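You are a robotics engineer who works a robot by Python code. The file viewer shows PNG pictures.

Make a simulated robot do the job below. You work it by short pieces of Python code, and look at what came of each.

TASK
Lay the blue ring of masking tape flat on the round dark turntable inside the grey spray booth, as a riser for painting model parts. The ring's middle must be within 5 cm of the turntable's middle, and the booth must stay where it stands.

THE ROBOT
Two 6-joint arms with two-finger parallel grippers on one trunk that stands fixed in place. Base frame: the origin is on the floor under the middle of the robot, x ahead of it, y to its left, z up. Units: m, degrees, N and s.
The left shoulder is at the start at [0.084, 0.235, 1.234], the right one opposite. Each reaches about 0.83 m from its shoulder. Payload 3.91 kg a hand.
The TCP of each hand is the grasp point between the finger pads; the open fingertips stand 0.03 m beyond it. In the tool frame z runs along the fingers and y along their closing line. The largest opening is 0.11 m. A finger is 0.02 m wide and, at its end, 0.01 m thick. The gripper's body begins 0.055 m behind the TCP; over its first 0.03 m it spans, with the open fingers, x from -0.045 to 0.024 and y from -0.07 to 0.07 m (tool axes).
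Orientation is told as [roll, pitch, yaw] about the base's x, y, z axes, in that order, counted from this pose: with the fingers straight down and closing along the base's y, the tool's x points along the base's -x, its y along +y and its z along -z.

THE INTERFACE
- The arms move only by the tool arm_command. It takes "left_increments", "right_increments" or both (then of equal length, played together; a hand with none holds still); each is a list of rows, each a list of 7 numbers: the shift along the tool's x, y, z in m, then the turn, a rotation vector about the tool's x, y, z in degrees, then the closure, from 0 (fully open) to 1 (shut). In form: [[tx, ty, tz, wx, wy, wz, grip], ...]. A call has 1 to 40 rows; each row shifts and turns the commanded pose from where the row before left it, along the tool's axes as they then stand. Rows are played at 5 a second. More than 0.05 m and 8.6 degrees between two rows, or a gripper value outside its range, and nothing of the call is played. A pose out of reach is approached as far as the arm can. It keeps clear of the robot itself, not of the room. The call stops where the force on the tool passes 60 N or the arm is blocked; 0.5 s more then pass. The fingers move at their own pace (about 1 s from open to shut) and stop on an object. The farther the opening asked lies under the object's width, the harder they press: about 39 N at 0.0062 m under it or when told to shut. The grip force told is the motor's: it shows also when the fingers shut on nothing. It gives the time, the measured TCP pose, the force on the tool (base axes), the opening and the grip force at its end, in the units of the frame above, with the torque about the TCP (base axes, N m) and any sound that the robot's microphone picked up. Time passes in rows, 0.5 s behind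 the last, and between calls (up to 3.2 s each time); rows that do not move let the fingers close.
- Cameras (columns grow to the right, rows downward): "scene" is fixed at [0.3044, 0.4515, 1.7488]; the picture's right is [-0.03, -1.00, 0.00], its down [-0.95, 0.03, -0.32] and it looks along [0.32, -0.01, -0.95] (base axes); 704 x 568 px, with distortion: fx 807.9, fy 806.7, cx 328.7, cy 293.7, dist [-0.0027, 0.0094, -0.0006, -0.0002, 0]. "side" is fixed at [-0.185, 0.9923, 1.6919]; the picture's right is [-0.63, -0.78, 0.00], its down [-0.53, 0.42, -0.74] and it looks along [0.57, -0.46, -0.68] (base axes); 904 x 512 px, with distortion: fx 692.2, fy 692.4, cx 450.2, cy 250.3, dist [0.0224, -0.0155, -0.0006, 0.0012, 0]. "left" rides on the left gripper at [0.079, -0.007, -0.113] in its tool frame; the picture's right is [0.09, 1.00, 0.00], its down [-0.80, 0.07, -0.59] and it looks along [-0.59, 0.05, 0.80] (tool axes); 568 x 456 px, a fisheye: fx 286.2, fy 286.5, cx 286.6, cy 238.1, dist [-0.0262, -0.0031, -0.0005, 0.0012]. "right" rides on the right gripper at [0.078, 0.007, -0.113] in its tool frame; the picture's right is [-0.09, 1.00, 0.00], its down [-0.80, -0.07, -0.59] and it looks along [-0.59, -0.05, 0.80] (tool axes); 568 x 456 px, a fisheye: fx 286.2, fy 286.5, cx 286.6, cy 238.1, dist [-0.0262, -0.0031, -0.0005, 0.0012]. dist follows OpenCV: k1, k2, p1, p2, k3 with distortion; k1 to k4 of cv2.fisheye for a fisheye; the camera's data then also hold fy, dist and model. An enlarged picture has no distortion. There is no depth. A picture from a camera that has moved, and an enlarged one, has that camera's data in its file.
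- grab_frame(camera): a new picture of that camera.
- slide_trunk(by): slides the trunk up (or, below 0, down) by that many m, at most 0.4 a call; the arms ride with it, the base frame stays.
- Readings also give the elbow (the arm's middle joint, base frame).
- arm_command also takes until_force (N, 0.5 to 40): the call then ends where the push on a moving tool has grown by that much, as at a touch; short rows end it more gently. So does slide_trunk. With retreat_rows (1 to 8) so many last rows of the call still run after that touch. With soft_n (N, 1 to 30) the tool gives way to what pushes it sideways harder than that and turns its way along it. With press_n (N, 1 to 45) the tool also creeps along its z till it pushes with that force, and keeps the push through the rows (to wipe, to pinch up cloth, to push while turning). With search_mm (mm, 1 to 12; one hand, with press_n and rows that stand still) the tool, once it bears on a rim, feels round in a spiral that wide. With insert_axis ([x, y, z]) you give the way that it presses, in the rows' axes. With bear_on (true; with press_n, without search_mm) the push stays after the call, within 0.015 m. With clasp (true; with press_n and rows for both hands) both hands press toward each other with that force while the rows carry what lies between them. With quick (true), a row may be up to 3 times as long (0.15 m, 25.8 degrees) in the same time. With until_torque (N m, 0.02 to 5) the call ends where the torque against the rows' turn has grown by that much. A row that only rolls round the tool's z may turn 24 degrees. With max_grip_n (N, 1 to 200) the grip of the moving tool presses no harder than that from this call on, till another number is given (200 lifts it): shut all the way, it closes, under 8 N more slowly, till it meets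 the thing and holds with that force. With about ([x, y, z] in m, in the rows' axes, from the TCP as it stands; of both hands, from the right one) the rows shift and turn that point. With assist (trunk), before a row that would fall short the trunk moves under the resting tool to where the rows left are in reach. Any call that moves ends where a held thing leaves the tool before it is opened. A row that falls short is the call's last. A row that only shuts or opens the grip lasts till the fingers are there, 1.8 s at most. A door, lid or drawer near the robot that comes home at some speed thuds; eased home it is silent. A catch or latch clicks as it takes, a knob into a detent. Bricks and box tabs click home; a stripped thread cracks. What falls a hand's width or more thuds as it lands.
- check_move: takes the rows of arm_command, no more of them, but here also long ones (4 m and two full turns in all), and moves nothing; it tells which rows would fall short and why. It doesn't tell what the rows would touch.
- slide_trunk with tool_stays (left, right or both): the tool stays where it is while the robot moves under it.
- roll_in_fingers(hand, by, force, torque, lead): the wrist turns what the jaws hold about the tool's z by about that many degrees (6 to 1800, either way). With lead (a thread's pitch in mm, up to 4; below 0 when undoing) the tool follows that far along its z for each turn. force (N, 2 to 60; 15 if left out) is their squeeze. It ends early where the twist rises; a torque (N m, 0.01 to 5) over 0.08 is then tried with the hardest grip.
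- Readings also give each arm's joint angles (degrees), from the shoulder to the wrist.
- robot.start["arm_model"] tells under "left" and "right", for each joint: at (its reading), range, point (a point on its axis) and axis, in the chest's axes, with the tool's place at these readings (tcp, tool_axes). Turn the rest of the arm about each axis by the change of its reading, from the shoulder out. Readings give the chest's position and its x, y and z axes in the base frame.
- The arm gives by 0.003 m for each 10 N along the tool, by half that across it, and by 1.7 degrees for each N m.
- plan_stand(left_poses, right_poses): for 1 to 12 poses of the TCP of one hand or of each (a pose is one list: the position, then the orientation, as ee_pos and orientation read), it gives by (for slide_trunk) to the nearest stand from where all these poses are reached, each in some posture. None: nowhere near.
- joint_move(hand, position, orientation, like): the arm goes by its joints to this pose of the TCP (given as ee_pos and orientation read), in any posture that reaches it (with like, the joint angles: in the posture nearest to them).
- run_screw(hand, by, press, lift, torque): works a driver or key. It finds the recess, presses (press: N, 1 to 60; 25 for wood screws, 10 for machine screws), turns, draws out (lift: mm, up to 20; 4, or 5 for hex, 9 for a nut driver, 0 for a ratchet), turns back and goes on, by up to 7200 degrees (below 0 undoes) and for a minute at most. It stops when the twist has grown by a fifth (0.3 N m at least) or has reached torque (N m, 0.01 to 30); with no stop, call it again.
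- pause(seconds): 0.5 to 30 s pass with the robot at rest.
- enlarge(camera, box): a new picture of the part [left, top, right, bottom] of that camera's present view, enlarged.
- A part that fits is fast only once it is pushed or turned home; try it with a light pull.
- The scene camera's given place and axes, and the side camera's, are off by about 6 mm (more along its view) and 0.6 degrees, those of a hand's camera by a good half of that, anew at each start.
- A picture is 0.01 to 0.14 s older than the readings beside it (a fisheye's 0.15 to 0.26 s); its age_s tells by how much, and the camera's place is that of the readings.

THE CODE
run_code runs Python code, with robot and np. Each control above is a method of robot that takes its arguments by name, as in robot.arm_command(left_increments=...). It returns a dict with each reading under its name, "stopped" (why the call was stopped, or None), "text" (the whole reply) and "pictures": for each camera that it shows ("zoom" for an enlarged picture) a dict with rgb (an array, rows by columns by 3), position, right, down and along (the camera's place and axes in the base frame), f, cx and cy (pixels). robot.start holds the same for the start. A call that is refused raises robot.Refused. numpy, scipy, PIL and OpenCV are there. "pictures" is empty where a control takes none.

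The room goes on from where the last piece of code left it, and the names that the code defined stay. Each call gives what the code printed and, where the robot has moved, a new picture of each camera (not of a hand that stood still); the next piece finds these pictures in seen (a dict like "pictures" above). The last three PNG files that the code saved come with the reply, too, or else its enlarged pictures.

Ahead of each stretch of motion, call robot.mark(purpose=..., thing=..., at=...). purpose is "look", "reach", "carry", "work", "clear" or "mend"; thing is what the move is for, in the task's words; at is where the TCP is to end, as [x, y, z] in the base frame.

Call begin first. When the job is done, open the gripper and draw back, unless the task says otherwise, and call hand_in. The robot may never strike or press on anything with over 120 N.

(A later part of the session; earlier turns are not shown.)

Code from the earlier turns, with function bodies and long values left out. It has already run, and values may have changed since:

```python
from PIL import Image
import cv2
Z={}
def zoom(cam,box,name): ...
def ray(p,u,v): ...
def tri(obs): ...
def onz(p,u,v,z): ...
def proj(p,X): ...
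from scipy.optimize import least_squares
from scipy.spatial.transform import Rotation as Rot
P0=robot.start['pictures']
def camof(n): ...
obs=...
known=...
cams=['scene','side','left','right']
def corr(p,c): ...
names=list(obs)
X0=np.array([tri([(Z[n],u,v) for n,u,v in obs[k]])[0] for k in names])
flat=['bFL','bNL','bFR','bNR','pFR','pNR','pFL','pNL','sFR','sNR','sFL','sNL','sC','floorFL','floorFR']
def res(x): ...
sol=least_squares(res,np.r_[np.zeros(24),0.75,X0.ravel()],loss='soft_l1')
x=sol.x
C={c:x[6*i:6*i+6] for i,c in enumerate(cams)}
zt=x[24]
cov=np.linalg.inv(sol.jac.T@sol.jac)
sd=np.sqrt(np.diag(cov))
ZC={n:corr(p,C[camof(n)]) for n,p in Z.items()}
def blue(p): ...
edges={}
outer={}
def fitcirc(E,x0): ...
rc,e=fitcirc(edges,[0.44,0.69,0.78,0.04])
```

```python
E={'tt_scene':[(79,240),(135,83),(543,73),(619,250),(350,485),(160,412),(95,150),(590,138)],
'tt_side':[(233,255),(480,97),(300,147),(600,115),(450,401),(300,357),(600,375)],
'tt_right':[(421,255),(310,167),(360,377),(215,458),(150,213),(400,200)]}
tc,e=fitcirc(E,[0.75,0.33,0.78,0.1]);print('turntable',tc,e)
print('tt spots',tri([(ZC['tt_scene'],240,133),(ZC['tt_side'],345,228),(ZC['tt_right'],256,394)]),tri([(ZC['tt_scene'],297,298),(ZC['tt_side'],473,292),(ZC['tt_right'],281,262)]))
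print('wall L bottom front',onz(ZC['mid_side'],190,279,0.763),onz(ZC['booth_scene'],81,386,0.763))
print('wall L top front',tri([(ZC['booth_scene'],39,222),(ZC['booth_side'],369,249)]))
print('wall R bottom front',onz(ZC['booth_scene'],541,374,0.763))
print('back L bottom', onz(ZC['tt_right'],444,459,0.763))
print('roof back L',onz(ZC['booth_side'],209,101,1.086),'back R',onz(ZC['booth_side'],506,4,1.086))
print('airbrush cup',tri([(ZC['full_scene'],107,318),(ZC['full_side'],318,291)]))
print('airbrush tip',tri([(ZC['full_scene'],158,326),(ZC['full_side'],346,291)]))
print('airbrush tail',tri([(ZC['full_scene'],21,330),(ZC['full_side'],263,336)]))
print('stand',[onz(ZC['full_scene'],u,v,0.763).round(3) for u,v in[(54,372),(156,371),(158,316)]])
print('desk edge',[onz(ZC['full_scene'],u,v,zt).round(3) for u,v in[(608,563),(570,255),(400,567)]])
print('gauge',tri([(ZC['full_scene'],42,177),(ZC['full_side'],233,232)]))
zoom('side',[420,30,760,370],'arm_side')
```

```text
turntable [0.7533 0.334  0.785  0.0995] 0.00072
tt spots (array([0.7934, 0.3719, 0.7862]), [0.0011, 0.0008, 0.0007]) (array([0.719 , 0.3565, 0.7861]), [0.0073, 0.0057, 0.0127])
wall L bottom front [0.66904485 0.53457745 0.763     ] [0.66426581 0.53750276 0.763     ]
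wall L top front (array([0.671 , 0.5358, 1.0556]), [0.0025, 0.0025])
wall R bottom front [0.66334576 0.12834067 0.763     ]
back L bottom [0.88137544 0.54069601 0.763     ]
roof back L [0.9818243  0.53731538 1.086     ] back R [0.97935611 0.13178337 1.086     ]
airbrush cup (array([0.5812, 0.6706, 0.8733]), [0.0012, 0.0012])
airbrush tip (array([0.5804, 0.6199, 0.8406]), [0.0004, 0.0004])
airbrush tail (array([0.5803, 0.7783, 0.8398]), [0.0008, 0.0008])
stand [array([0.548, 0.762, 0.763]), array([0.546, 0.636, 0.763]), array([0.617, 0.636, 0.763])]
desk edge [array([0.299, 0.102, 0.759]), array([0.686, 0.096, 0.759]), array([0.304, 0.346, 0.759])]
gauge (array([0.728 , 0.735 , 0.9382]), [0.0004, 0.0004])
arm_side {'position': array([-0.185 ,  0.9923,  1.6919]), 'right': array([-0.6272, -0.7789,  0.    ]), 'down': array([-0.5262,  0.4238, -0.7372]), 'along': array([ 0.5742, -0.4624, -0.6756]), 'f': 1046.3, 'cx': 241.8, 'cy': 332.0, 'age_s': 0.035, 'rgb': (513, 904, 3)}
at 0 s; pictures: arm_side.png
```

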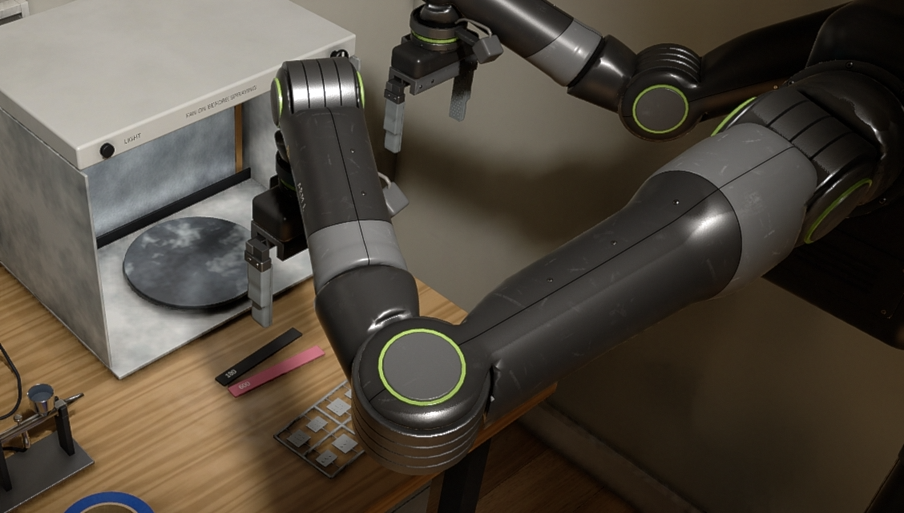

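```python
R0=np.diag([-1.,1,-1])
def Rof(rpy): return Rot.from_euler('xyz',rpy,degrees=True).as_matrix()@R0
AM=robot.start['arm_model']['left']
chest=np.array(robot.start['chest position'])
def fk(q):
    T=np.eye(4);pts=[]
    for i in range(7):
        a=np.array(AM['axis'][i]);p=np.array(AM['point'][i])
        pts.append((T@np.r_[p,1])[:3])
        if np.linalg.norm(a)<.5: continue
        R=Rot.from_rotvec(a/np.linalg.norm(a)*np.radians(q[i]-AM['at'][i])).as_matrix()
        M=np.eye(4);M[:3,:3]=R;M[:3,3]=p-R@p;T=T@M
    off=np.array(robot.start['left_ee_pos'])-np.array(AM['tcp'])
    return (T@np.r_[AM['tcp'],1])[:3]+off,T[:3,:3]@np.array(AM['tool_axes']).T,np.array(pts)+off
def ik(p,R,q0):
    idx=[0,1,3,4,5,6]
    def r(x):
        q=np.zeros(7);q[idx]=x;P,Q,_=fk(q)
        return np.r_[(P-p)*5,Rot.from_matrix(Q@R.T).as_rotvec()]
    s=least_squares(r,np.array(q0)[idx]);q=np.zeros(7);q[idx]=s.x;return q,s.cost
TILT=40
def grasp_pose(c,zsurf,yaw,side,clear=0.004):
    th=np.radians(TILT);R=Rof([0,-TILT,yaw])
    f=np.array([np.cos(np.radians(yaw)),np.sin(np.radians(yaw)),0]);l=np.array([-f[1],f[0],0])
    back=(0.025-clear)*np.tan(th);front=0.02*np.cos(th)-0.001
    corner=np.array([c[0],c[1],zsurf+clear])+side*0.045*l+f*(back-front)/2
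    return corner-0.03*R[:,2]-0.01*R[:,0],R
q0=robot.start['left_joint angles']
for side in(-1,1):
    for yaw in(0,15,30,45):
        p,R=grasp_pose(rc,zt,yaw,side);q,c=ik(p,R,q0);print('pick',side,yaw,p.round(3),q.round(0),round(c,6),fk(q)[2][[3,5]].round(3).tolist())
    for yaw in(-15,0,15):
        p,R=grasp_pose(tc,0.785,yaw,side);q,c=ik(p,R,q0);print('place',side,yaw,p.round(3),q.round(0),round(c,6),fk(q)[2][[3,5]].round(3).tolist())
```

```text
pick -1 0 [0.431 0.643 0.792] [-116.  155.    0.   61.  114.   52.   43.] 0.0 [[0.304, 0.479, 1.177], [0.308, 0.643, 0.938]]
pick -1 15 [0.443 0.642 0.792] [  -9.   55.    0.   75.  238.   34. -179.] 0.0 [[0.062, 0.524, 1.028], [0.325, 0.61, 0.938]]
pick -1 30 [0.454 0.644 0.792] [ -5.  52.   0.  78.  35. -41.  29.] 0.0 [[0.077, 0.512, 1.012], [0.349, 0.583, 0.938]]
pick -1 45 [0.465 0.649 0.792] [ -1.  48.   0.  77.  20. -50.  47.] 0.0 [[0.101, 0.498, 0.996], [0.379, 0.563, 0.938]]
place -1 -15 [0.732 0.293 0.818] [ 38.  16.   0.  53.  29. -53. -20.] 0.0 [[0.324, 0.314, 0.979], [0.614, 0.325, 0.964]]
place -1 0 [0.743 0.289 0.818] [ 39.  13.   0.  52.  12. -51.   2.] 0.0 [[0.331, 0.291, 0.98], [0.621, 0.289, 0.964]]
place -1 15 [0.755 0.288 0.818] [ 43.   9.   0.  46.  -4. -51.  24.] 0.0 [[0.348, 0.268, 0.993], [0.637, 0.256, 0.964]]
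pick 1 0 [0.431 0.733 0.792] [-148.  155.    0.    7.  106.   53.   82.] 9e-06 [[0.203, 0.504, 1.084], [0.308, 0.732, 0.938]]
pick 1 15 [0.419 0.729 0.792] [-127.  154.    0.   43.  115.   46.   65.] 0.0 [[0.272, 0.493, 1.142], [0.301, 0.697, 0.938]]
pick 1 30 [0.409 0.722 0.792] [ -8.  58.   0.  66.  56. -31.  11.] 0.0 [[0.065, 0.535, 1.044], [0.304, 0.661, 0.938]]
pick 1 45 [0.402 0.713 0.792] [-113.  156.    0.   65.  147.   30.   51.] 0.0 [[0.312, 0.472, 1.184], [0.315, 0.627, 0.938]]
place 1 -15 [0.755 0.38  0.818] [ 47.  24.   0.  29.  45. -45. -39.] 0.0 [[0.363, 0.347, 1.036], [0.637, 0.412, 0.964]]
place 1 0 [0.743 0.379 0.818] [ 40.  21.   0.  44.  25. -47.  -9.] 0.0 [[0.335, 0.341, 1.0], [0.621, 0.379, 0.964]]
place 1 15 [0.732 0.375 0.818] [ 38.  18.   0.  51.   7. -51.  16.] 0.0 [[0.325, 0.325, 0.983], [0.614, 0.343, 0.964]]
at 0 s; pictures: none, as the robot has not moved
```

```python
from scipy.spatial.transform import Slerp
def rows_from(p,R,poses):
    rows=[]
    for p2,R2,g in poses:
        rows.append([*map(float,R.T@(p2-p)),*map(float,Rot.from_matrix(R.T@R2).as_rotvec(degrees=True)),float(g)]);p,R=p2,R2
    return rows
def ease(n,a=0.3):
    t=np.linspace(0,1,1001);v=np.minimum(1,np.minimum(t,1-t)/a);v=v*v*(3-2*v)+0.05
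    s=np.r_[0,np.cumsum((v[1:]+v[:-1])/2)];s/=s[-1]
    return np.interp(np.arange(1,n+1)/n,t,s)
def bez(P,s):
    from math import comb
    P=np.array(P);n=len(P)-1;t=np.linspace(0,1,500)[:,None]
    B=sum(comb(n,i)*t**i*(1-t)**(n-i)*P[i] for i in range(n+1))
    L=np.r_[0,np.cumsum(np.linalg.norm(np.diff(B,axis=0),axis=1))];L/=L[-1]
    return np.stack([np.interp(s,L,B[:,k]) for k in range(3)],1)
def slerp(Ra,Rb,s): return Slerp([0,1],Rot.from_matrix([Ra,Rb]))(np.clip(s,0,1)).as_matrix()
pg,Rg=grasp_pose(rc,zt,30,-1)
fw=np.array([np.cos(np.radians(30)),np.sin(np.radians(30)),0])
ppre=pg+[0,0,0.05]-0.02*fw
p0=np.array(robot.start['left_ee_pos']);Rs=Rof(robot.start['left_orientation'])
s=ease(11);G=1-0.046/0.11
poses=list(zip(bez([p0,ppre+[-0.02,-0.02,0.08],ppre],s),slerp(Rs,Rg,s),G*np.minimum(1,s*1.15)))
rows=rows_from(p0,Rs,poses)
print(np.round(rows,3))
ck=robot.check_move(left_increments=rows);print(ck['text'])
```

```text
[[-0.000e+00  3.000e-03  3.000e-03 -1.640e-01 -6.060e-01 -4.450e-01
   1.000e-02]
 [-2.000e-03  1.300e-02  1.000e-02 -6.200e-01 -2.294e+00 -1.686e+00
   5.000e-02]
 [-3.000e-03  2.300e-02  2.000e-02 -1.140e+00 -4.219e+00 -3.100e+00
   1.220e-01]
 [-4.000e-03  2.600e-02  2.500e-02 -1.341e+00 -4.964e+00 -3.648e+00
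   2.070e-01]
 [-3.000e-03  2.400e-02  2.600e-02 -1.344e+00 -4.975e+00 -3.656e+00
   2.920e-01]
 [-2.000e-03  2.200e-02  2.800e-02 -1.344e+00 -4.975e+00 -3.656e+00
   3.770e-01]
 [-1.000e-03  1.900e-02  3.000e-02 -1.344e+00 -4.975e+00 -3.656e+00
   4.620e-01]
 [ 2.000e-03  1.600e-02  3.200e-02 -1.341e+00 -4.964e+00 -3.648e+00
   5.470e-01]
 [ 5.000e-03  9.000e-03  2.900e-02 -1.140e+00 -4.219e+00 -3.100e+00
   5.820e-01]
 [ 5.000e-03  3.000e-03  1.600e-02 -6.200e-01 -2.294e+00 -1.686e+00
   5.820e-01]
 [ 1.000e-03  0.000e+00  4.000e-03 -1.640e-01 -6.060e-01 -4.450e-01
   5.820e-01]]
every row is in reach
at 0 s; pictures: scene, side
```

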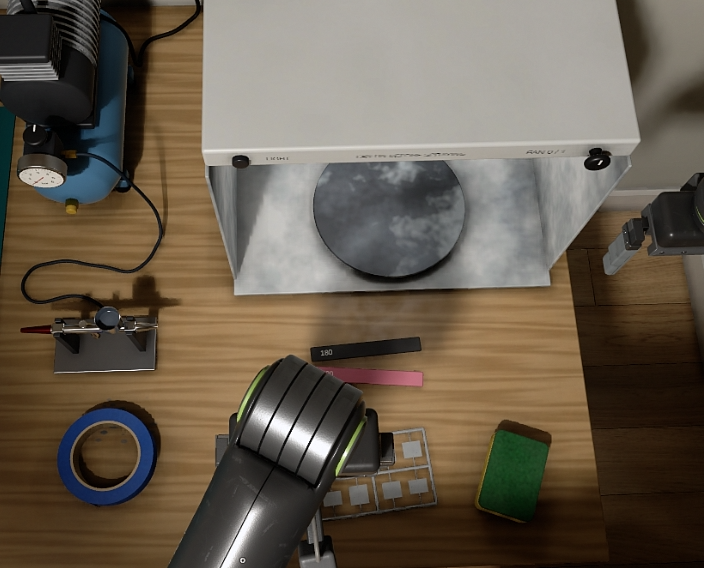

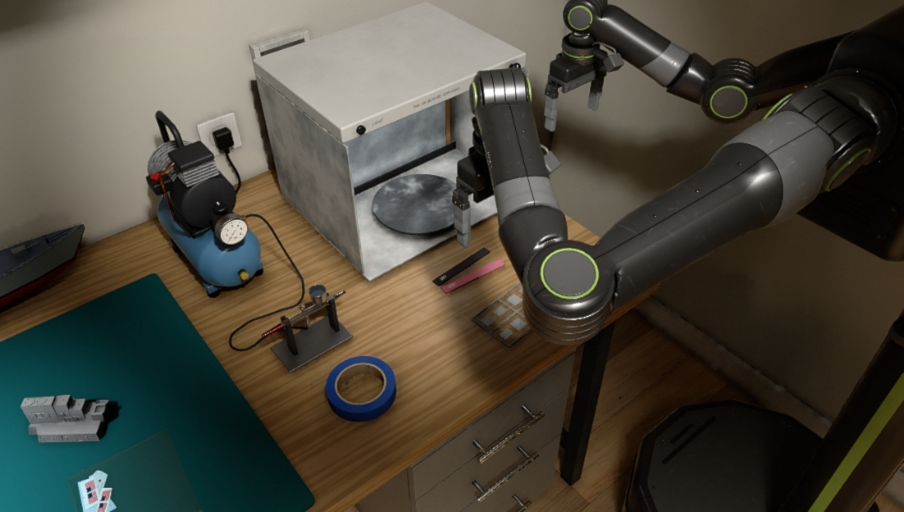

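```python
robot.mark(purpose='reach',thing='blue ring of masking tape',at=pg.round(4).tolist())
r=robot.arm_command(left_increments=rows);print(r['text']);print(ppre,pg)
```

```text
clock: 3.3
left_ee_pos: [0.4358, 0.6339, 0.845]
left_orientation: [0.2, -40.0, 29.8]
left_contact_force: [-0.5, 0.1, 1.4]
left_ft_torque: [0.01, 0.02, 0.02]
left_gripper_width: 0.046
left_gripper_force: 0.1
left_joint angles: [-11.8, 60.0, 0.0, 90.0, 35.4, -44.4, 39.4]
left_elbow: [0.0483, 0.5393, 1.0604]
right_ee_pos: [0.5954, 0.0681, 0.9886]
right_orientation: [-0.2, 0.1, 0.1]
right_contact_force: [-0.3, 0.6, 0.2]
right_ft_torque: [0.02, -0.02, 0.0]
right_gripper_width: 0.11
right_gripper_force: 0.0
right_joint angles: [61.0, -21.1, 0.0, 57.2, -4.4, -115.2, 28.6]
right_elbow: [0.3521, -0.064, 1.0751]
left joints allow a turn about the tool's z of: [210.0, -130.0]
trunk travel left (down, up): [-0.729, 0.211]
chest position: [0.0037, 0.0046, 1.2347]
chest axes: [[1.0, 0.0, -0.0035], [0.0, 1.0, -0.003], [0.0035, 0.003, 1.0]]
[0.43704255 0.63414232 0.84199958] [0.45436306 0.64414232 0.79199958]
at 3 s; pictures: scene, left, side
```

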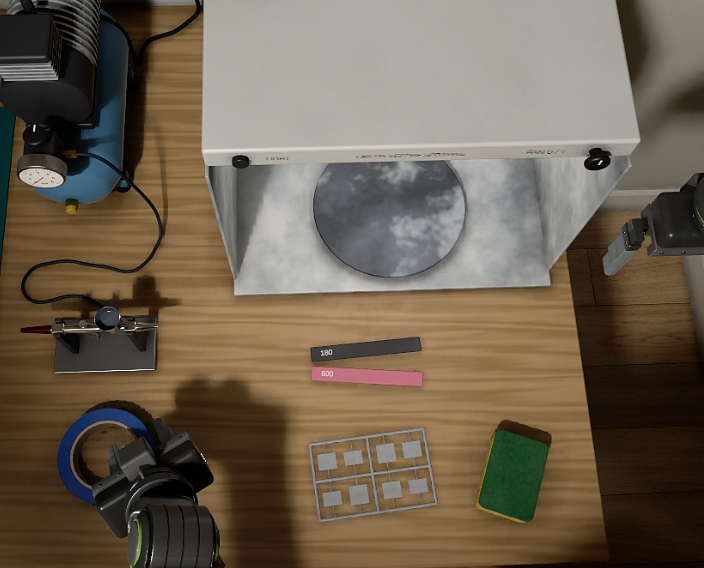

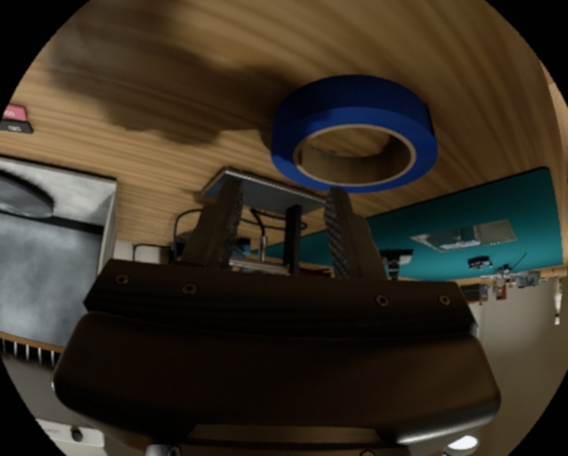

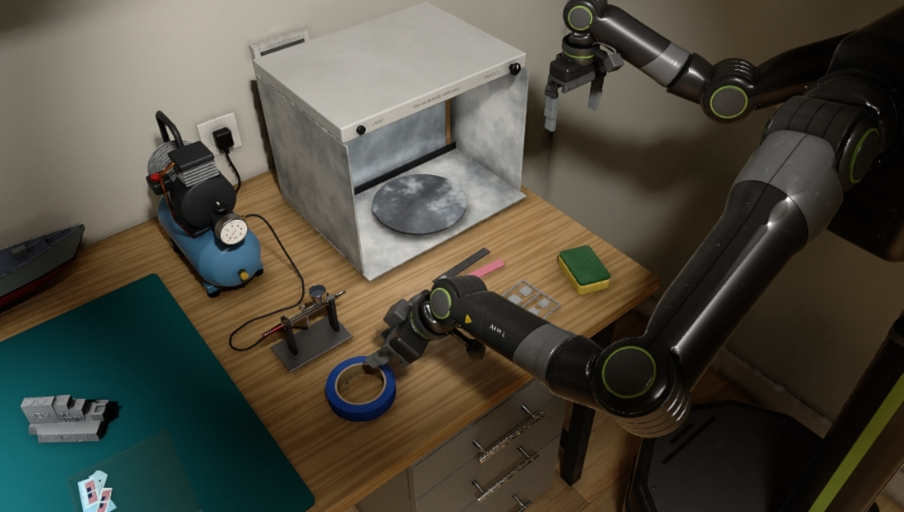

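```python
def corr_left(p,Rt):
    M=Rt@Rs.T;return corr(p,np.r_[M@C['left'][:3],M@C['left'][3:]])
def circ(c,z,r,n=72):
    a=np.linspace(0,2*np.pi,n);return np.stack([c[0]+r*np.cos(a),c[1]+r*np.sin(a),np.full(n,z)],1)
def overlay(p,sets,name):
    im=p['rgb'].copy()
    for X,col in sets:
        for u,v in proj(p,X): cv2.circle(im,(int(round(u)),int(round(v))),1,col,-1)
    Image.fromarray(im).save(name+'.png')
Rt=Rof(r['left_orientation']);pt=np.array(r['left_ee_pos'])
def tips(pt,Rt,w): return np.array([pt+Rt@[x,y*w/2,0.03] for x in(-.01,0,.01) for y in(-1,1)])
pz=robot.enlarge(camera='left',box=[195,40,455,270])['pictures']['zoom'];print(pz['position'],pt+Rt@[0.079,-0.007,-0.113])
pl=corr_left(pz,Rt)
sets=[(circ(rc,rc[2],0.056),(255,255,0)),(circ(rc,rc[2],0.0414),(255,0,0)),(circ(rc,zt,0.056),(0,255,0)),(tips(pt,Rt,0.046),(255,0,255))]
overlay(pl,sets,'o_left')
ps=corr(robot.enlarge(camera='side',box=[310,280,510,430])['pictures']['zoom'],C['side']);overlay(ps,sets,'o_side')
ps=corr(robot.enlarge(camera='scene',box=[40,390,240,550])['pictures']['zoom'],C['scene']);overlay(ps,sets,'o_scene')
```

```text
[0.3255 0.5619 0.8799] [0.32394369 0.56131809 0.88076356]
at 3 s; pictures: o_left.png, o_side.png, o_scene.png
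```

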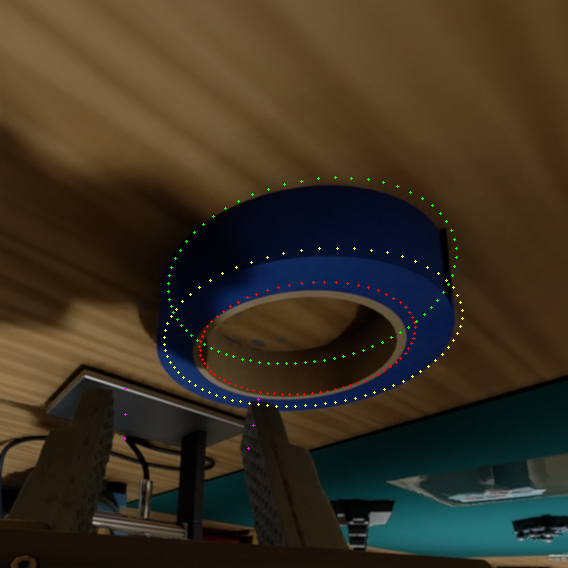

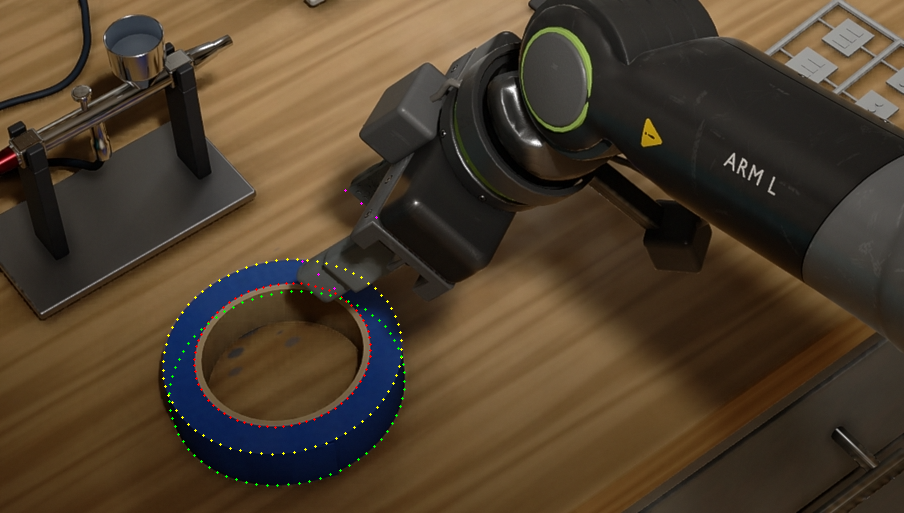

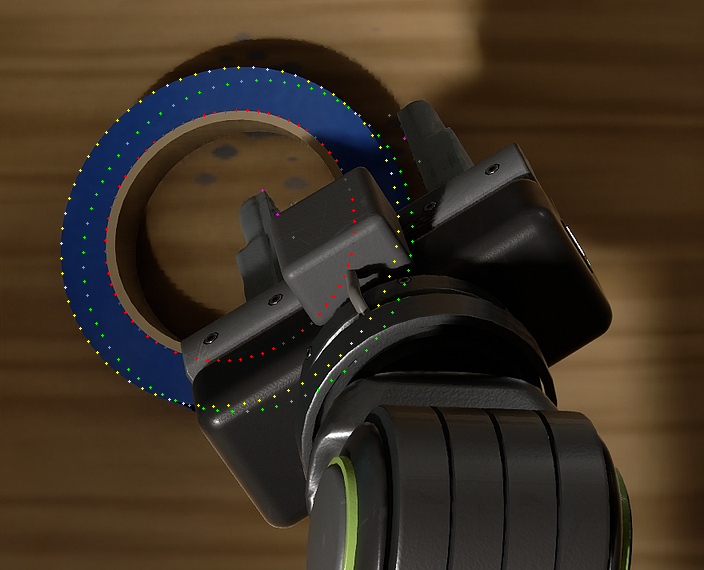

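```python
g=robot.grab_frame(camera='left');print(g['text']);p=g['pictures']['left'];print({k:v for k,v in p.items() if k!='rgb'})
def camR(p): return np.array([p['right'],p['down'],p['along']]).T
Rtc=Rs.T@camR(P0['left']);ptc=Rs.T@(P0['left']['position']-p0)
def tcp_from_cam(p):
    R=Rot.from_matrix(camR(p)@Rtc.T).as_matrix();return p['position']-R@ptc,R
pn,Rn=tcp_from_cam(p);print(pn,Rot.from_matrix(Rn@R0).as_euler('xyz',degrees=True))
m=cv2.morphologyEx(blue(pz),cv2.MORPH_OPEN,np.ones((3,3)))
cs,h=cv2.findContours(m,cv2.RETR_CCOMP,cv2.CHAIN_APPROX_NONE);idx=np.argsort([-cv2.contourArea(c) for c in cs]);e2=cs[idx[1]][::4,0]
for nm,pp in(('raw',pz),('corr',pl)):
    ZC['c_left']=pp
    print(nm,fitcirc({'c_left':e2,'ring_scene':edges['ring_scene']},rc))
    RR=[ray(pp,u,v) for u,v in e2]
    print(least_squares(lambda x:[np.hypot(*((o+d*(x[2]-o[2])/d[2])[:2]-x[:2]))-0.0414 for o,d in RR],rc[:3]).x)
```

```text
taken
{'position': array([0.3255, 0.5619, 0.8799]), 'right': array([-0.5564,  0.8292, -0.0542]), 'down': array([0.1645, 0.1738, 0.971 ]), 'along': array([ 0.8145,  0.5313, -0.2331]), 'f': 286.2, 'cx': 286.6, 'cy': 238.1, 'fy': 286.5, 'dist': array([-0.0262, -0.0031, -0.0005,  0.0012]), 'model': 'fisheye', 'age_s': 0.201}
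[0.43733555 0.63380795 0.84416058] [ 1.12517563e-02 -4.01810777e+01  2.99296457e+01]
raw (array([0.4402, 0.6876, 0.7849, 0.0418]), np.float64(0.00056))
[0.43804271 0.6853012  0.78664203]
corr (array([0.4412, 0.6863, 0.7867, 0.0414]), np.float64(0.00097))
[0.44148083 0.68463445 0.78719443]
at 3 s; pictures: none, as the robot has not moved
```

```python
pg2=pg+[0,-0.001,0.001]
s=ease(5)
poses=[(p,Rg,G) for p in bez([ppre,pg2+[0,0,0.025]-0.004*fw,pg2],s)]+[(pg2,Rg,1.0)]
rows=rows_from(ppre,Rg,poses)
robot.mark(purpose='reach',thing='blue ring of masking tape',at=pg2.round(4).tolist())
r=robot.arm_command(left_increments=rows);print(r['text'])
```

```text
clock: 5.7
left_ee_pos: [0.4514, 0.6433, 0.7955]
left_orientation: [0.2, -39.6, 29.9]
left_contact_force: [-0.4, 1.0, 0.2]
left_ft_torque: [0.02, 0.09, 0.03]
left_gripper_width: 0.0191
left_gripper_force: 38.5
left_joint angles: [-5.6, 52.2, 0.0, 78.3, 34.8, -40.8, 29.3]
left_elbow: [0.0715, 0.5124, 1.0182]
right_ee_pos: [0.5954, 0.0682, 0.9885]
right_orientation: [-0.2, 0.1, 0.1]
right_contact_force: [-0.1, -0.6, -0.6]
right_ft_torque: [-0.01, -0.01, -0.02]
right_gripper_width: 0.11
right_gripper_force: 0.0
right_joint angles: [61.0, -21.1, 0.0, 57.2, -4.4, -115.2, 28.7]
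right_elbow: [0.3521, -0.064, 1.0751]
left joints allow a turn about the tool's z of: [200.0, -140.0]
trunk travel left (down, up): [-0.729, 0.211]
chest position: [0.0038, 0.0045, 1.2347]
chest axes: [[1.0, 0.0, -0.0037], [0.0, 1.0, -0.0029], [0.0037, 0.0029, 1.0]]
at 6 s; pictures: scene, left, side
```

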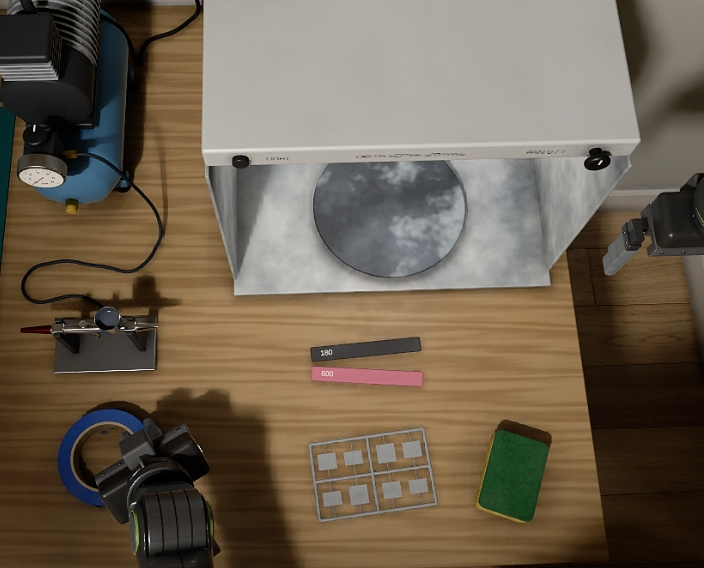

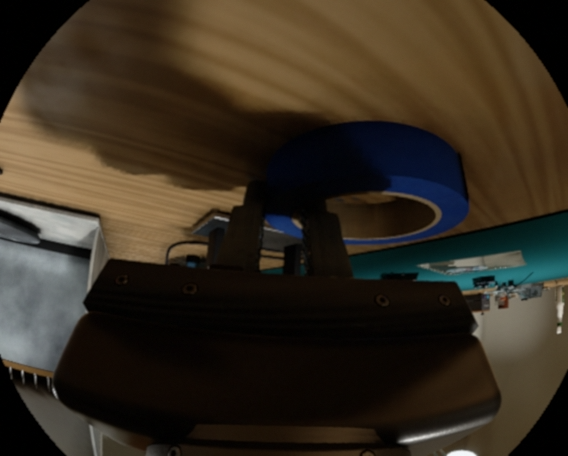

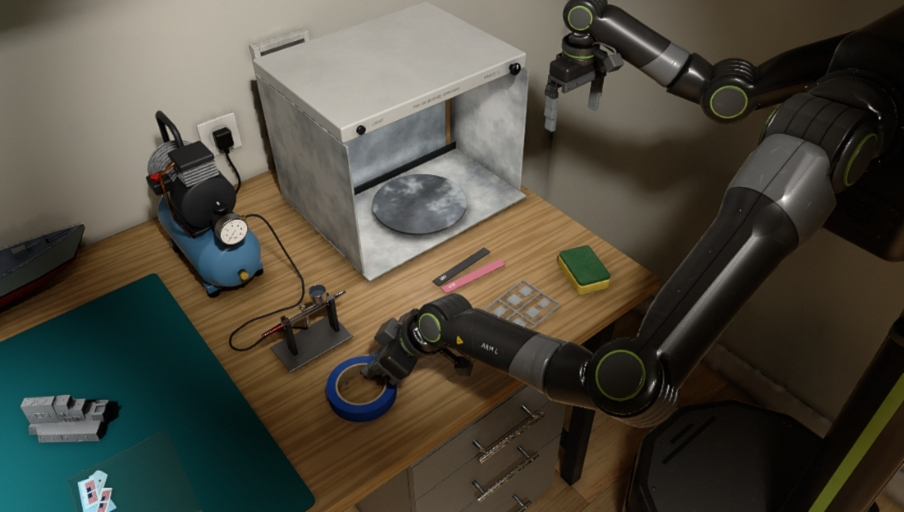

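```python
pt=np.array(r['left_ee_pos']);Rt=Rof(r['left_orientation']);p_pick,R_pick=pt,Rt
left_at_pick=robot.enlarge(camera='left',box=[230,80,490,290])['pictures']['zoom']
ps=corr(robot.enlarge(camera='side',box=[300,335,420,440])['pictures']['zoom'],C['side'])
rc2=rc+[-0.001,-0.0015,0,0]
overlay(ps,[(circ(rc2,rc[2],0.056),(255,255,0)),(circ(rc2,rc[2],0.0414),(255,0,0)),(circ(rc2,zt,0.056),(0,255,0))],'o_side')
off=Rt.T@(np.array([rc2[0],rc2[1],zt])-pt)
Rp=Rof([0,-TILT,0])
pplace=np.array([tc[0],tc[1],0.7853])-Rp@off;print('place',pplace)
phov=pplace+[0,0,0.018]
s=ease(19,0.25)
path=bez([pg2,pg2+[0,0,0.14],[0.44,0.40,0.87],[0.52,0.28,0.86],[0.70,phov[1],0.875],phov],s)
Rl=slerp(Rg,Rp,(s-0.05)/0.65)
poses=[(p,R,1.0) for p,R in zip(path,Rl)]
q=r['left_joint angles']
for p,R,_ in poses:
    c=p+R@off;w=p-0.19*R[:,2];q,_c=ik(p,R,q)
    print(p.round(3),'ring',c.round(3),'airbrush %.3f wall %.3f roof-wrist %.3f'%(np.hypot(c[0]-0.58,c[1]-np.clip(c[1],0.62,0.78))-0.056,np.hypot(c[0]-max(c[0],0.665),c[1]-0.536)-0.056,np.hypot(w[0]-0.668,w[2]-1.058)-0.04),q.round(0))
rows=rows_from(pg2,Rg,poses);print(np.linalg.norm(np.array(rows)[:,:3],axis=1).round(3))
print(robot.check_move(left_increments=rows)['text'])
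```

```text
place [0.74167676 0.29065598 0.82224613]
[0.454 0.643 0.796] ring [0.443 0.686 0.759] airbrush 0.081 wall 0.212 roof-wrist 0.300 [ -6.  52.   0.  79.  35. -41.  30.]
[0.454 0.642 0.807] ring [0.443 0.685 0.77 ] airbrush 0.081 wall 0.212 roof-wrist 0.296 [ -6.  54.   0.  81.  35. -42.  31.]
[0.454 0.635 0.828] ring [0.443 0.679 0.791] airbrush 0.081 wall 0.208 roof-wrist 0.291 [ -8.  56.   0.  85.  36. -44.  34.]
[0.454 0.613 0.852] ring [0.445 0.657 0.815] airbrush 0.079 wall 0.195 roof-wrist 0.289 [-10.  59.   0.  92.  37. -47.  36.]
[0.456 0.578 0.868] ring [0.449 0.623 0.831] airbrush 0.075 wall 0.177 roof-wrist 0.287 [-10.  59.   0.  99.  35. -51.  38.]
[0.46  0.54  0.876] ring [0.456 0.585 0.839] airbrush 0.073 wall 0.158 roof-wrist 0.284 [-10.  57.   0. 105.  33. -55.  38.]
[0.468 0.501 0.879] ring [0.466 0.546 0.842] airbrush 0.079 wall 0.143 roof-wrist 0.278 [ -8.  52.   0. 109.  30. -60.  35.]
[0.479 0.464 0.879] ring [0.48  0.508 0.842] airbrush 0.094 wall 0.131 roof-wrist 0.269 [ -5.  46.   0. 111.  28. -65.  31.]
[0.494 0.427 0.877] ring [0.497 0.472 0.84 ] airbrush 0.113 wall 0.123 roof-wrist 0.256 [ -1.  39.   0. 112.  25. -69.  26.]
[0.514 0.393 0.875] ring [0.52  0.438 0.838] airbrush 0.136 wall 0.120 roof-wrist 0.238 [  2.  33.   0. 111.  22. -72.  20.]
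[0.538 0.363 0.872] ring [0.547 0.407 0.835] airbrush 0.160 wall 0.119 roof-wrist 0.215 [  7.  27.   0. 108.  19. -74.  14.]
[0.568 0.337 0.869] ring [0.579 0.38  0.832] airbrush 0.184 wall 0.122 roof-wrist 0.186 [ 11.  22.   0. 104.  18. -74.   9.]
[0.602 0.316 0.866] ring [0.613 0.36  0.829] airbrush 0.206 wall 0.128 roof-wrist 0.154 [ 16.  18.   0.  97.  15. -73.   6.]
[0.638 0.302 0.863] ring [0.65  0.346 0.826] airbrush 0.227 wall 0.135 roof-wrist 0.120 [ 22.  16.   0.  89.  13. -71.   5.]
[0.676 0.294 0.859] ring [0.688 0.337 0.822] airbrush 0.246 wall 0.143 roof-wrist 0.086 [ 27.  14.   0.  80.  12. -67.   5.]
[0.708 0.291 0.854] ring [0.72  0.334 0.817] airbrush 0.262 wall 0.146 roof-wrist 0.061 [ 33.  14.   0.  70.  12. -62.   4.]
[0.729 0.291 0.847] ring [0.741 0.334 0.81 ] airbrush 0.272 wall 0.146 roof-wrist 0.049 [ 36.  13.   0.  62.  12. -58.   3.]
[0.739 0.291 0.842] ring [0.751 0.334 0.805] airbrush 0.277 wall 0.146 roof-wrist 0.047 [ 38.  13.   0.  58.  12. -56.   2.]
[0.742 0.291 0.84 ] ring [0.753 0.334 0.803] airbrush 0.278 wall 0.146 roof-wrist 0.047 [ 39.  13.   0.  57.  12. -55.   2.]
[0.003 0.011 0.022 0.032 0.039 0.039 0.039 0.039 0.039 0.039 0.039 0.039
 0.039 0.039 0.039 0.033 0.022 0.011 0.003]
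every row is in reach
at 6 s; pictures: scene, side, o_side.png
```

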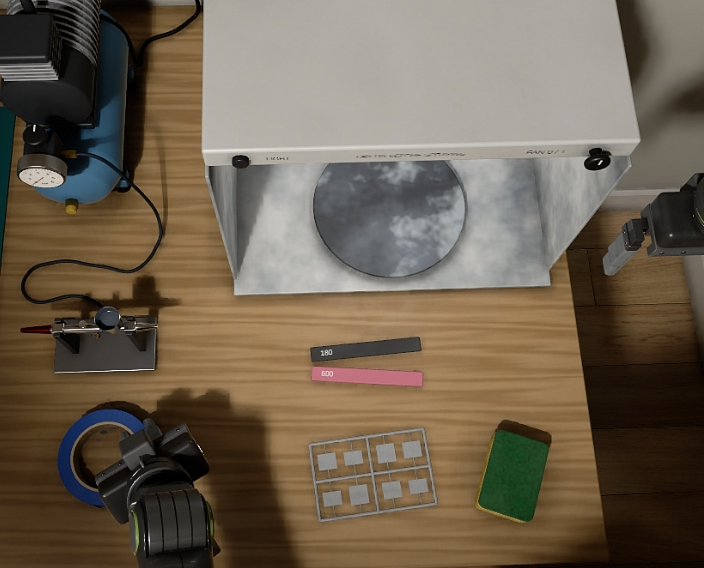

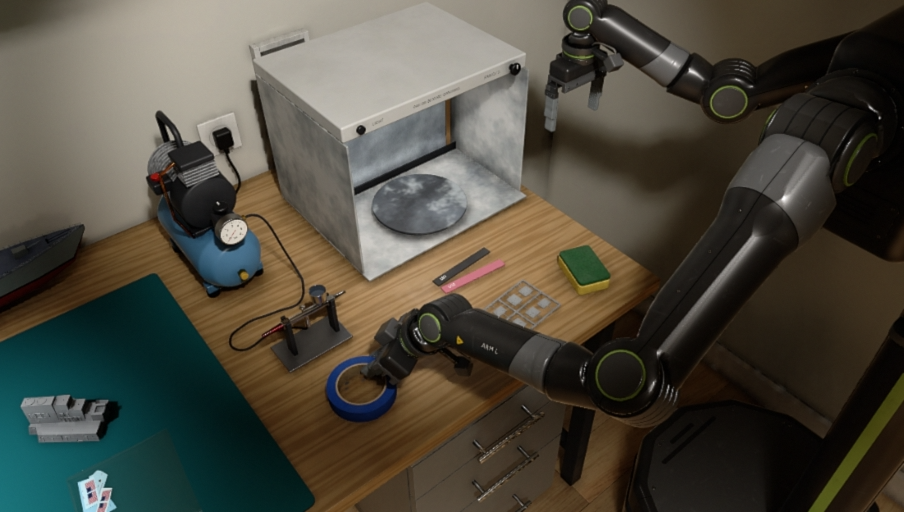

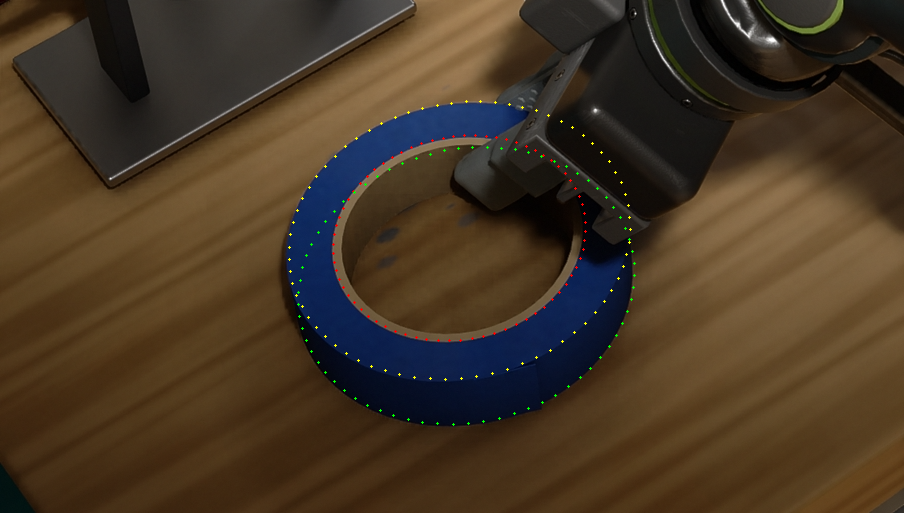

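```python
p=robot.grab_frame(camera='left')['pictures']['left'];pc=corr_left(p,Rt)
im=cv2.resize((255*(p['rgb']/255.)**0.6).astype(np.uint8),None,fx=3,fy=3,interpolation=cv2.INTER_CUBIC)
L=np.array([[0.672,y,1.06] for y in np.linspace(0.13,0.536,20)]+[[0.75,y,1.06] for y in np.linspace(0.13,0.536,20)]+[[0.88,y,1.06] for y in np.linspace(0.13,0.536,20)])
for u,v in proj(pc,L): cv2.circle(im,(int(u*3+1),int(v*3+1)),2,(255,0,0),-1)
Image.fromarray(im[560:,:600][::-1,::-1].copy()).save('roof.png')
zoom('side',[330,50,550,290],'booth2_side')
```

```text
booth2_side {'position': array([-0.185 ,  0.9923,  1.6919]), 'right': array([-0.6272, -0.7789,  0.    ]), 'down': array([-0.5262,  0.4238, -0.7372]), 'along': array([ 0.5742, -0.4624, -0.6756]), 'f': 1482.4, 'cx': 473.9, 'cy': 427.8, 'age_s': 0.02, 'rgb': (513, 904, 3)}
at 6 s; pictures: roof.png, booth2_side.png
```

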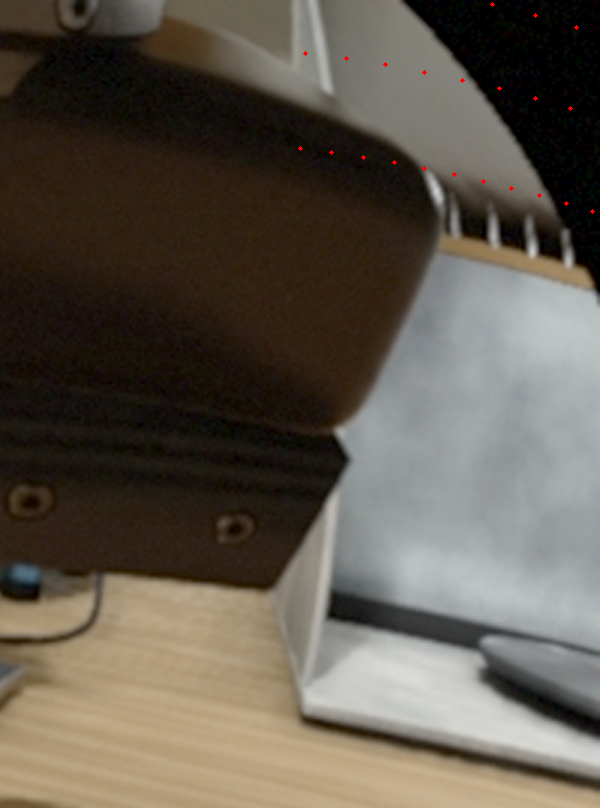

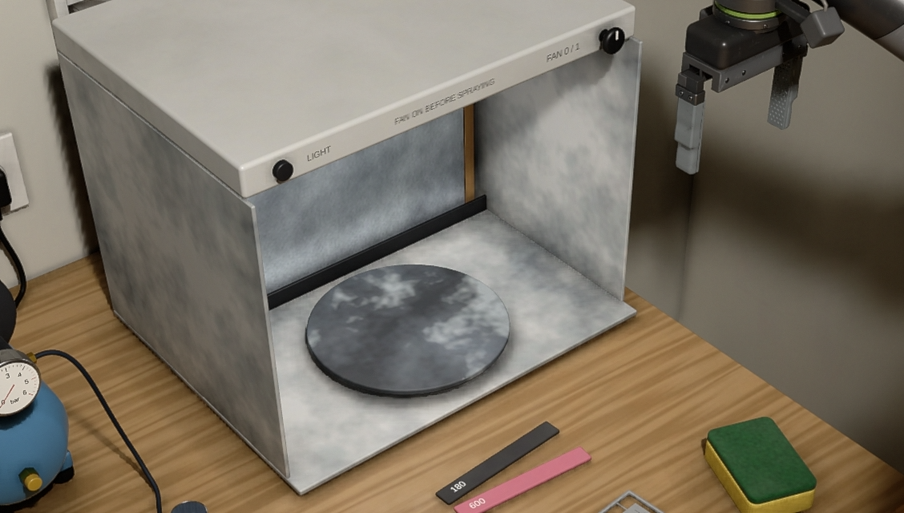

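```python
robot.mark(purpose='carry',thing='blue ring of masking tape',at=pplace.round(4).tolist())
r=robot.arm_command(left_increments=rows);print(r['text']);print(r['stopped'],phov)
```

```text
clock: 9.9
left_ee_pos: [0.7399, 0.2896, 0.8421]
left_orientation: [0.1, -40.0, -0.3]
left_contact_force: [-0.5, 0.5, -0.6]
left_ft_torque: [-0.04, -0.01, 0.0]
left_gripper_width: 0.0191
left_gripper_force: 39.2
left_joint angles: [38.1, 13.4, 0.0, 58.0, 12.2, -55.5, 2.1]
left_elbow: [0.3238, 0.2956, 0.9828]
right_ee_pos: [0.5959, 0.0679, 0.9883]
right_orientation: [-0.2, 0.1, 0.1]
right_contact_force: [0.4, 0.0, -1.0]
right_ft_torque: [0.02, -0.02, -0.03]
right_gripper_width: 0.11
right_gripper_force: 0.0
right_joint angles: [60.9, -21.3, 0.0, 57.4, -4.7, -115.3, 28.7]
right_elbow: [0.3534, -0.0662, 1.0725]
left joints allow a turn about the tool's z of: [170.0, -170.0]
trunk travel left (down, up): [-0.729, 0.211]
chest position: [0.0069, 0.002, 1.2347]
chest axes: [[1.0, 0.0, -0.0053], [0.0, 1.0, -0.0016], [0.0053, 0.0016, 1.0]]
None [0.74167676 0.29065598 0.84024613]
at 10 s; pictures: scene, left, side
```

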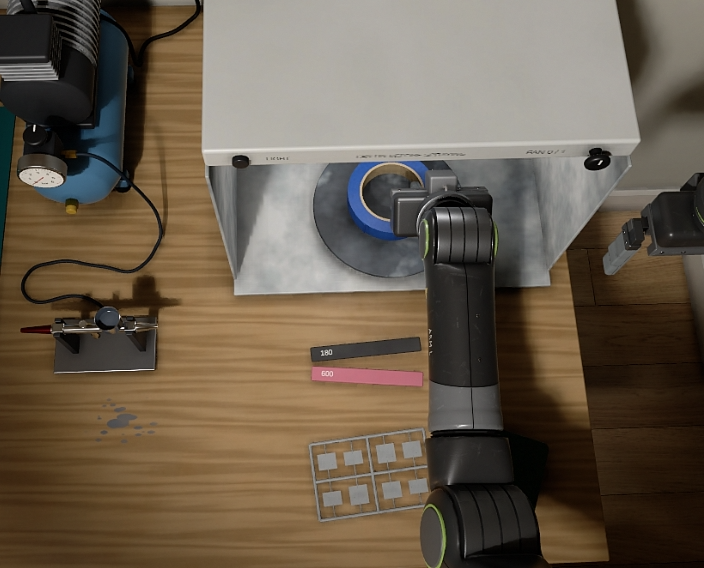

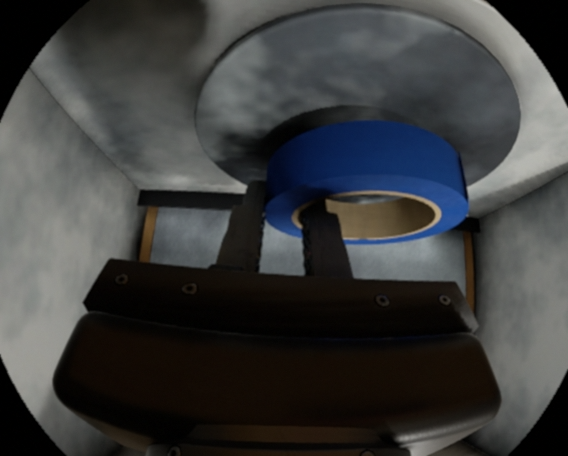

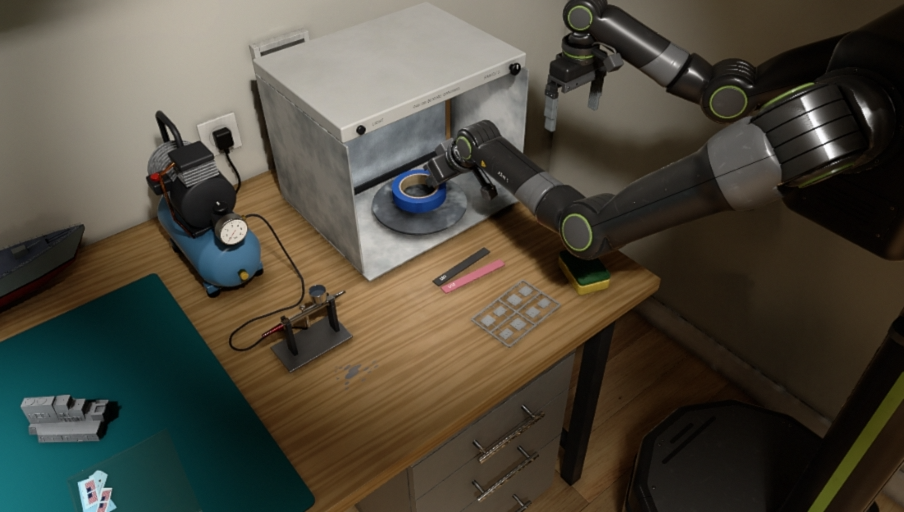

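```python
dz=np.cumsum([0.005,0.005,0.004,0.002,0.002,0.002,0.002,0.002,0.002,0.002])
rows=rows_from(phov,Rp,[(phov-[0,0,d],Rp,1.0) for d in dz])
robot.mark(purpose='carry',thing='blue ring of masking tape',at=pplace.round(4).tolist())
r=robot.arm_command(left_increments=rows,until_force=3.0);print(r['text']);print(r['stopped'])
```

```text
clock: 12.0
left_ee_pos: [0.74, 0.2899, 0.8241]
left_orientation: [0.5, -39.9, -0.5]
left_contact_force: [0.0, -0.8, 1.4]
left_ft_torque: [0.09, 0.1, -0.04]
left_gripper_width: 0.0191
left_gripper_force: 39.3
left_joint angles: [38.2, 13.0, 0.0, 54.4, 11.9, -52.1, 1.5]
left_elbow: [0.3224, 0.2923, 0.9807]
right_ee_pos: [0.5961, 0.0678, 0.9885]
right_orientation: [-0.2, 0.1, 0.1]
right_contact_force: [0.1, -0.3, 0.2]
right_ft_torque: [0.0, 0.01, 0.0]
right_gripper_width: 0.11
right_gripper_force: 0.1
right_joint angles: [61.0, -21.3, 0.0, 57.3, -4.7, -115.3, 28.7]
right_elbow: [0.3534, -0.0662, 1.0725]
left joints allow a turn about the tool's z of: [170.0, -170.0]
trunk travel left (down, up): [-0.729, 0.211]
chest position: [0.0068, 0.0019, 1.2346]
chest axes: [[1.0, 0.0, -0.0052], [0.0, 1.0, -0.0016], [0.0052, 0.0016, 1.0]]
stopped in row 8 (left hand): the force on the tool changed by as much as was asked; the commanded pose now lies on the row's line, as far along as the tool got
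stopped in row 8 (left hand): the force on the tool changed by as much as was asked; the commanded pose now lies on the row's line, as far along as the tool got
at 12 s; pictures: scene, left, side
```

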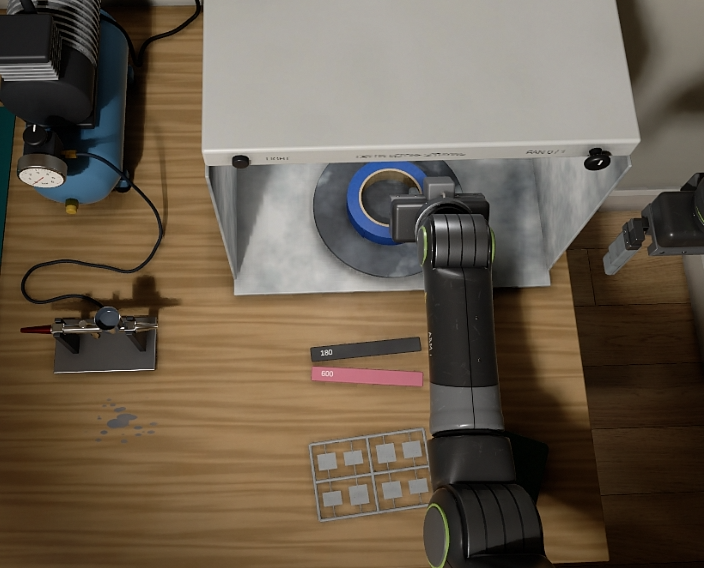

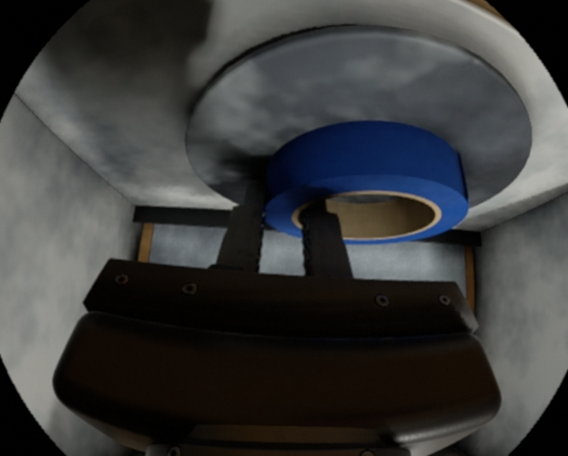

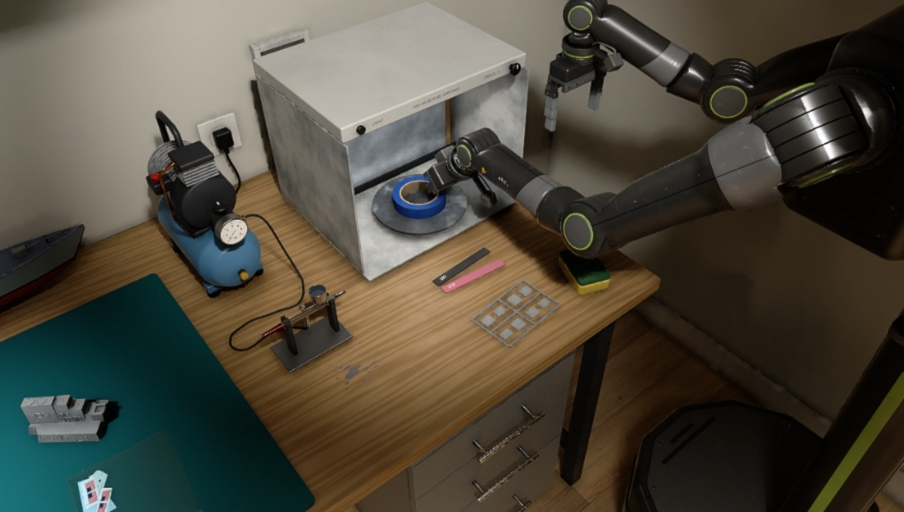

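```python
pt=np.array(r['left_ee_pos']);pend=np.array([0.54,0.31,0.93])
s=ease(10,0.35)
path=bez([pt,pt+[-0.015,0,0.055],pt+[-0.07,0,0.07],pend],s)
poses=[(pt,Rp,G)]
for p in path:
    h=p[2]-pt[2];poses.append((p,Rp,G*float(np.clip((0.095-h)/(0.095-0.045),0,1))))
for p,R,g_ in poses:
    w=p-0.19*R[:,2];print(p.round(3),round(g_,2),'roof %.3f'%(np.hypot(w[0]-0.668,min(0,w[2]-1.058))-0.04))
rows=rows_from(pt,Rp,poses)
ck=robot.check_move(left_increments=rows)['text'];print(ck)
if 'every row is in reach' in ck:
    robot.mark(purpose='clear',thing='blue ring of masking tape',at=pend.tolist())
    r=robot.arm_command(left_increments=rows);print(r['text'])
```

```text
[0.74  0.29  0.824] 0.58 roof 0.062
[0.739 0.29  0.828] 0.58 roof 0.059
[0.733 0.29  0.842] 0.58 roof 0.051
[0.715 0.29  0.864] 0.58 roof 0.049
[0.686 0.292 0.883] 0.42 roof 0.069
[0.653 0.295 0.897] 0.26 roof 0.098
[0.619 0.299 0.908] 0.13 roof 0.131
[0.586 0.303 0.917] 0.02 roof 0.165
[0.558 0.307 0.925] 0.0 roof 0.192
[0.544 0.309 0.929] 0.0 roof 0.206
[0.54 0.31 0.93] 0.0 roof 0.210
every row is in reach
clock: 15.4
left_ee_pos: [0.5393, 0.31, 0.9277]
left_orientation: [0.3, -39.8, -0.3]
left_contact_force: [0.4, -0.1, -0.4]
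left_ft_torque: [0.0, 0.0, -0.03]
left_gripper_width: 0.1099
left_gripper_force: 0.1
left_joint angles: [11.9, 22.0, 0.0, 116.9, 17.4, -87.1, 12.0]
left_elbow: [0.1747, 0.363, 0.9228]
right_ee_pos: [0.596, 0.0678, 0.9885]
right_orientation: [-0.2, 0.1, 0.1]
right_contact_force: [-0.5, -0.3, 0.3]
right_ft_torque: [0.0, 0.02, -0.03]
right_gripper_width: 0.11
right_gripper_force: 0.0
right_joint angles: [61.1, -21.1, 0.0, 57.0, -4.5, -115.1, 28.7]
right_elbow: [0.3561, -0.0646, 1.0732]
left joints allow a turn about the tool's z of: [180.0, -160.0]
trunk travel left (down, up): [-0.729, 0.211]
chest position: [0.0058, 0.0023, 1.2333]
chest axes: [[1.0, 0.0, -0.0042], [0.0, 1.0, -0.0018], [0.0042, 0.0018, 1.0]]
at 15 s; pictures: scene, left, side
```

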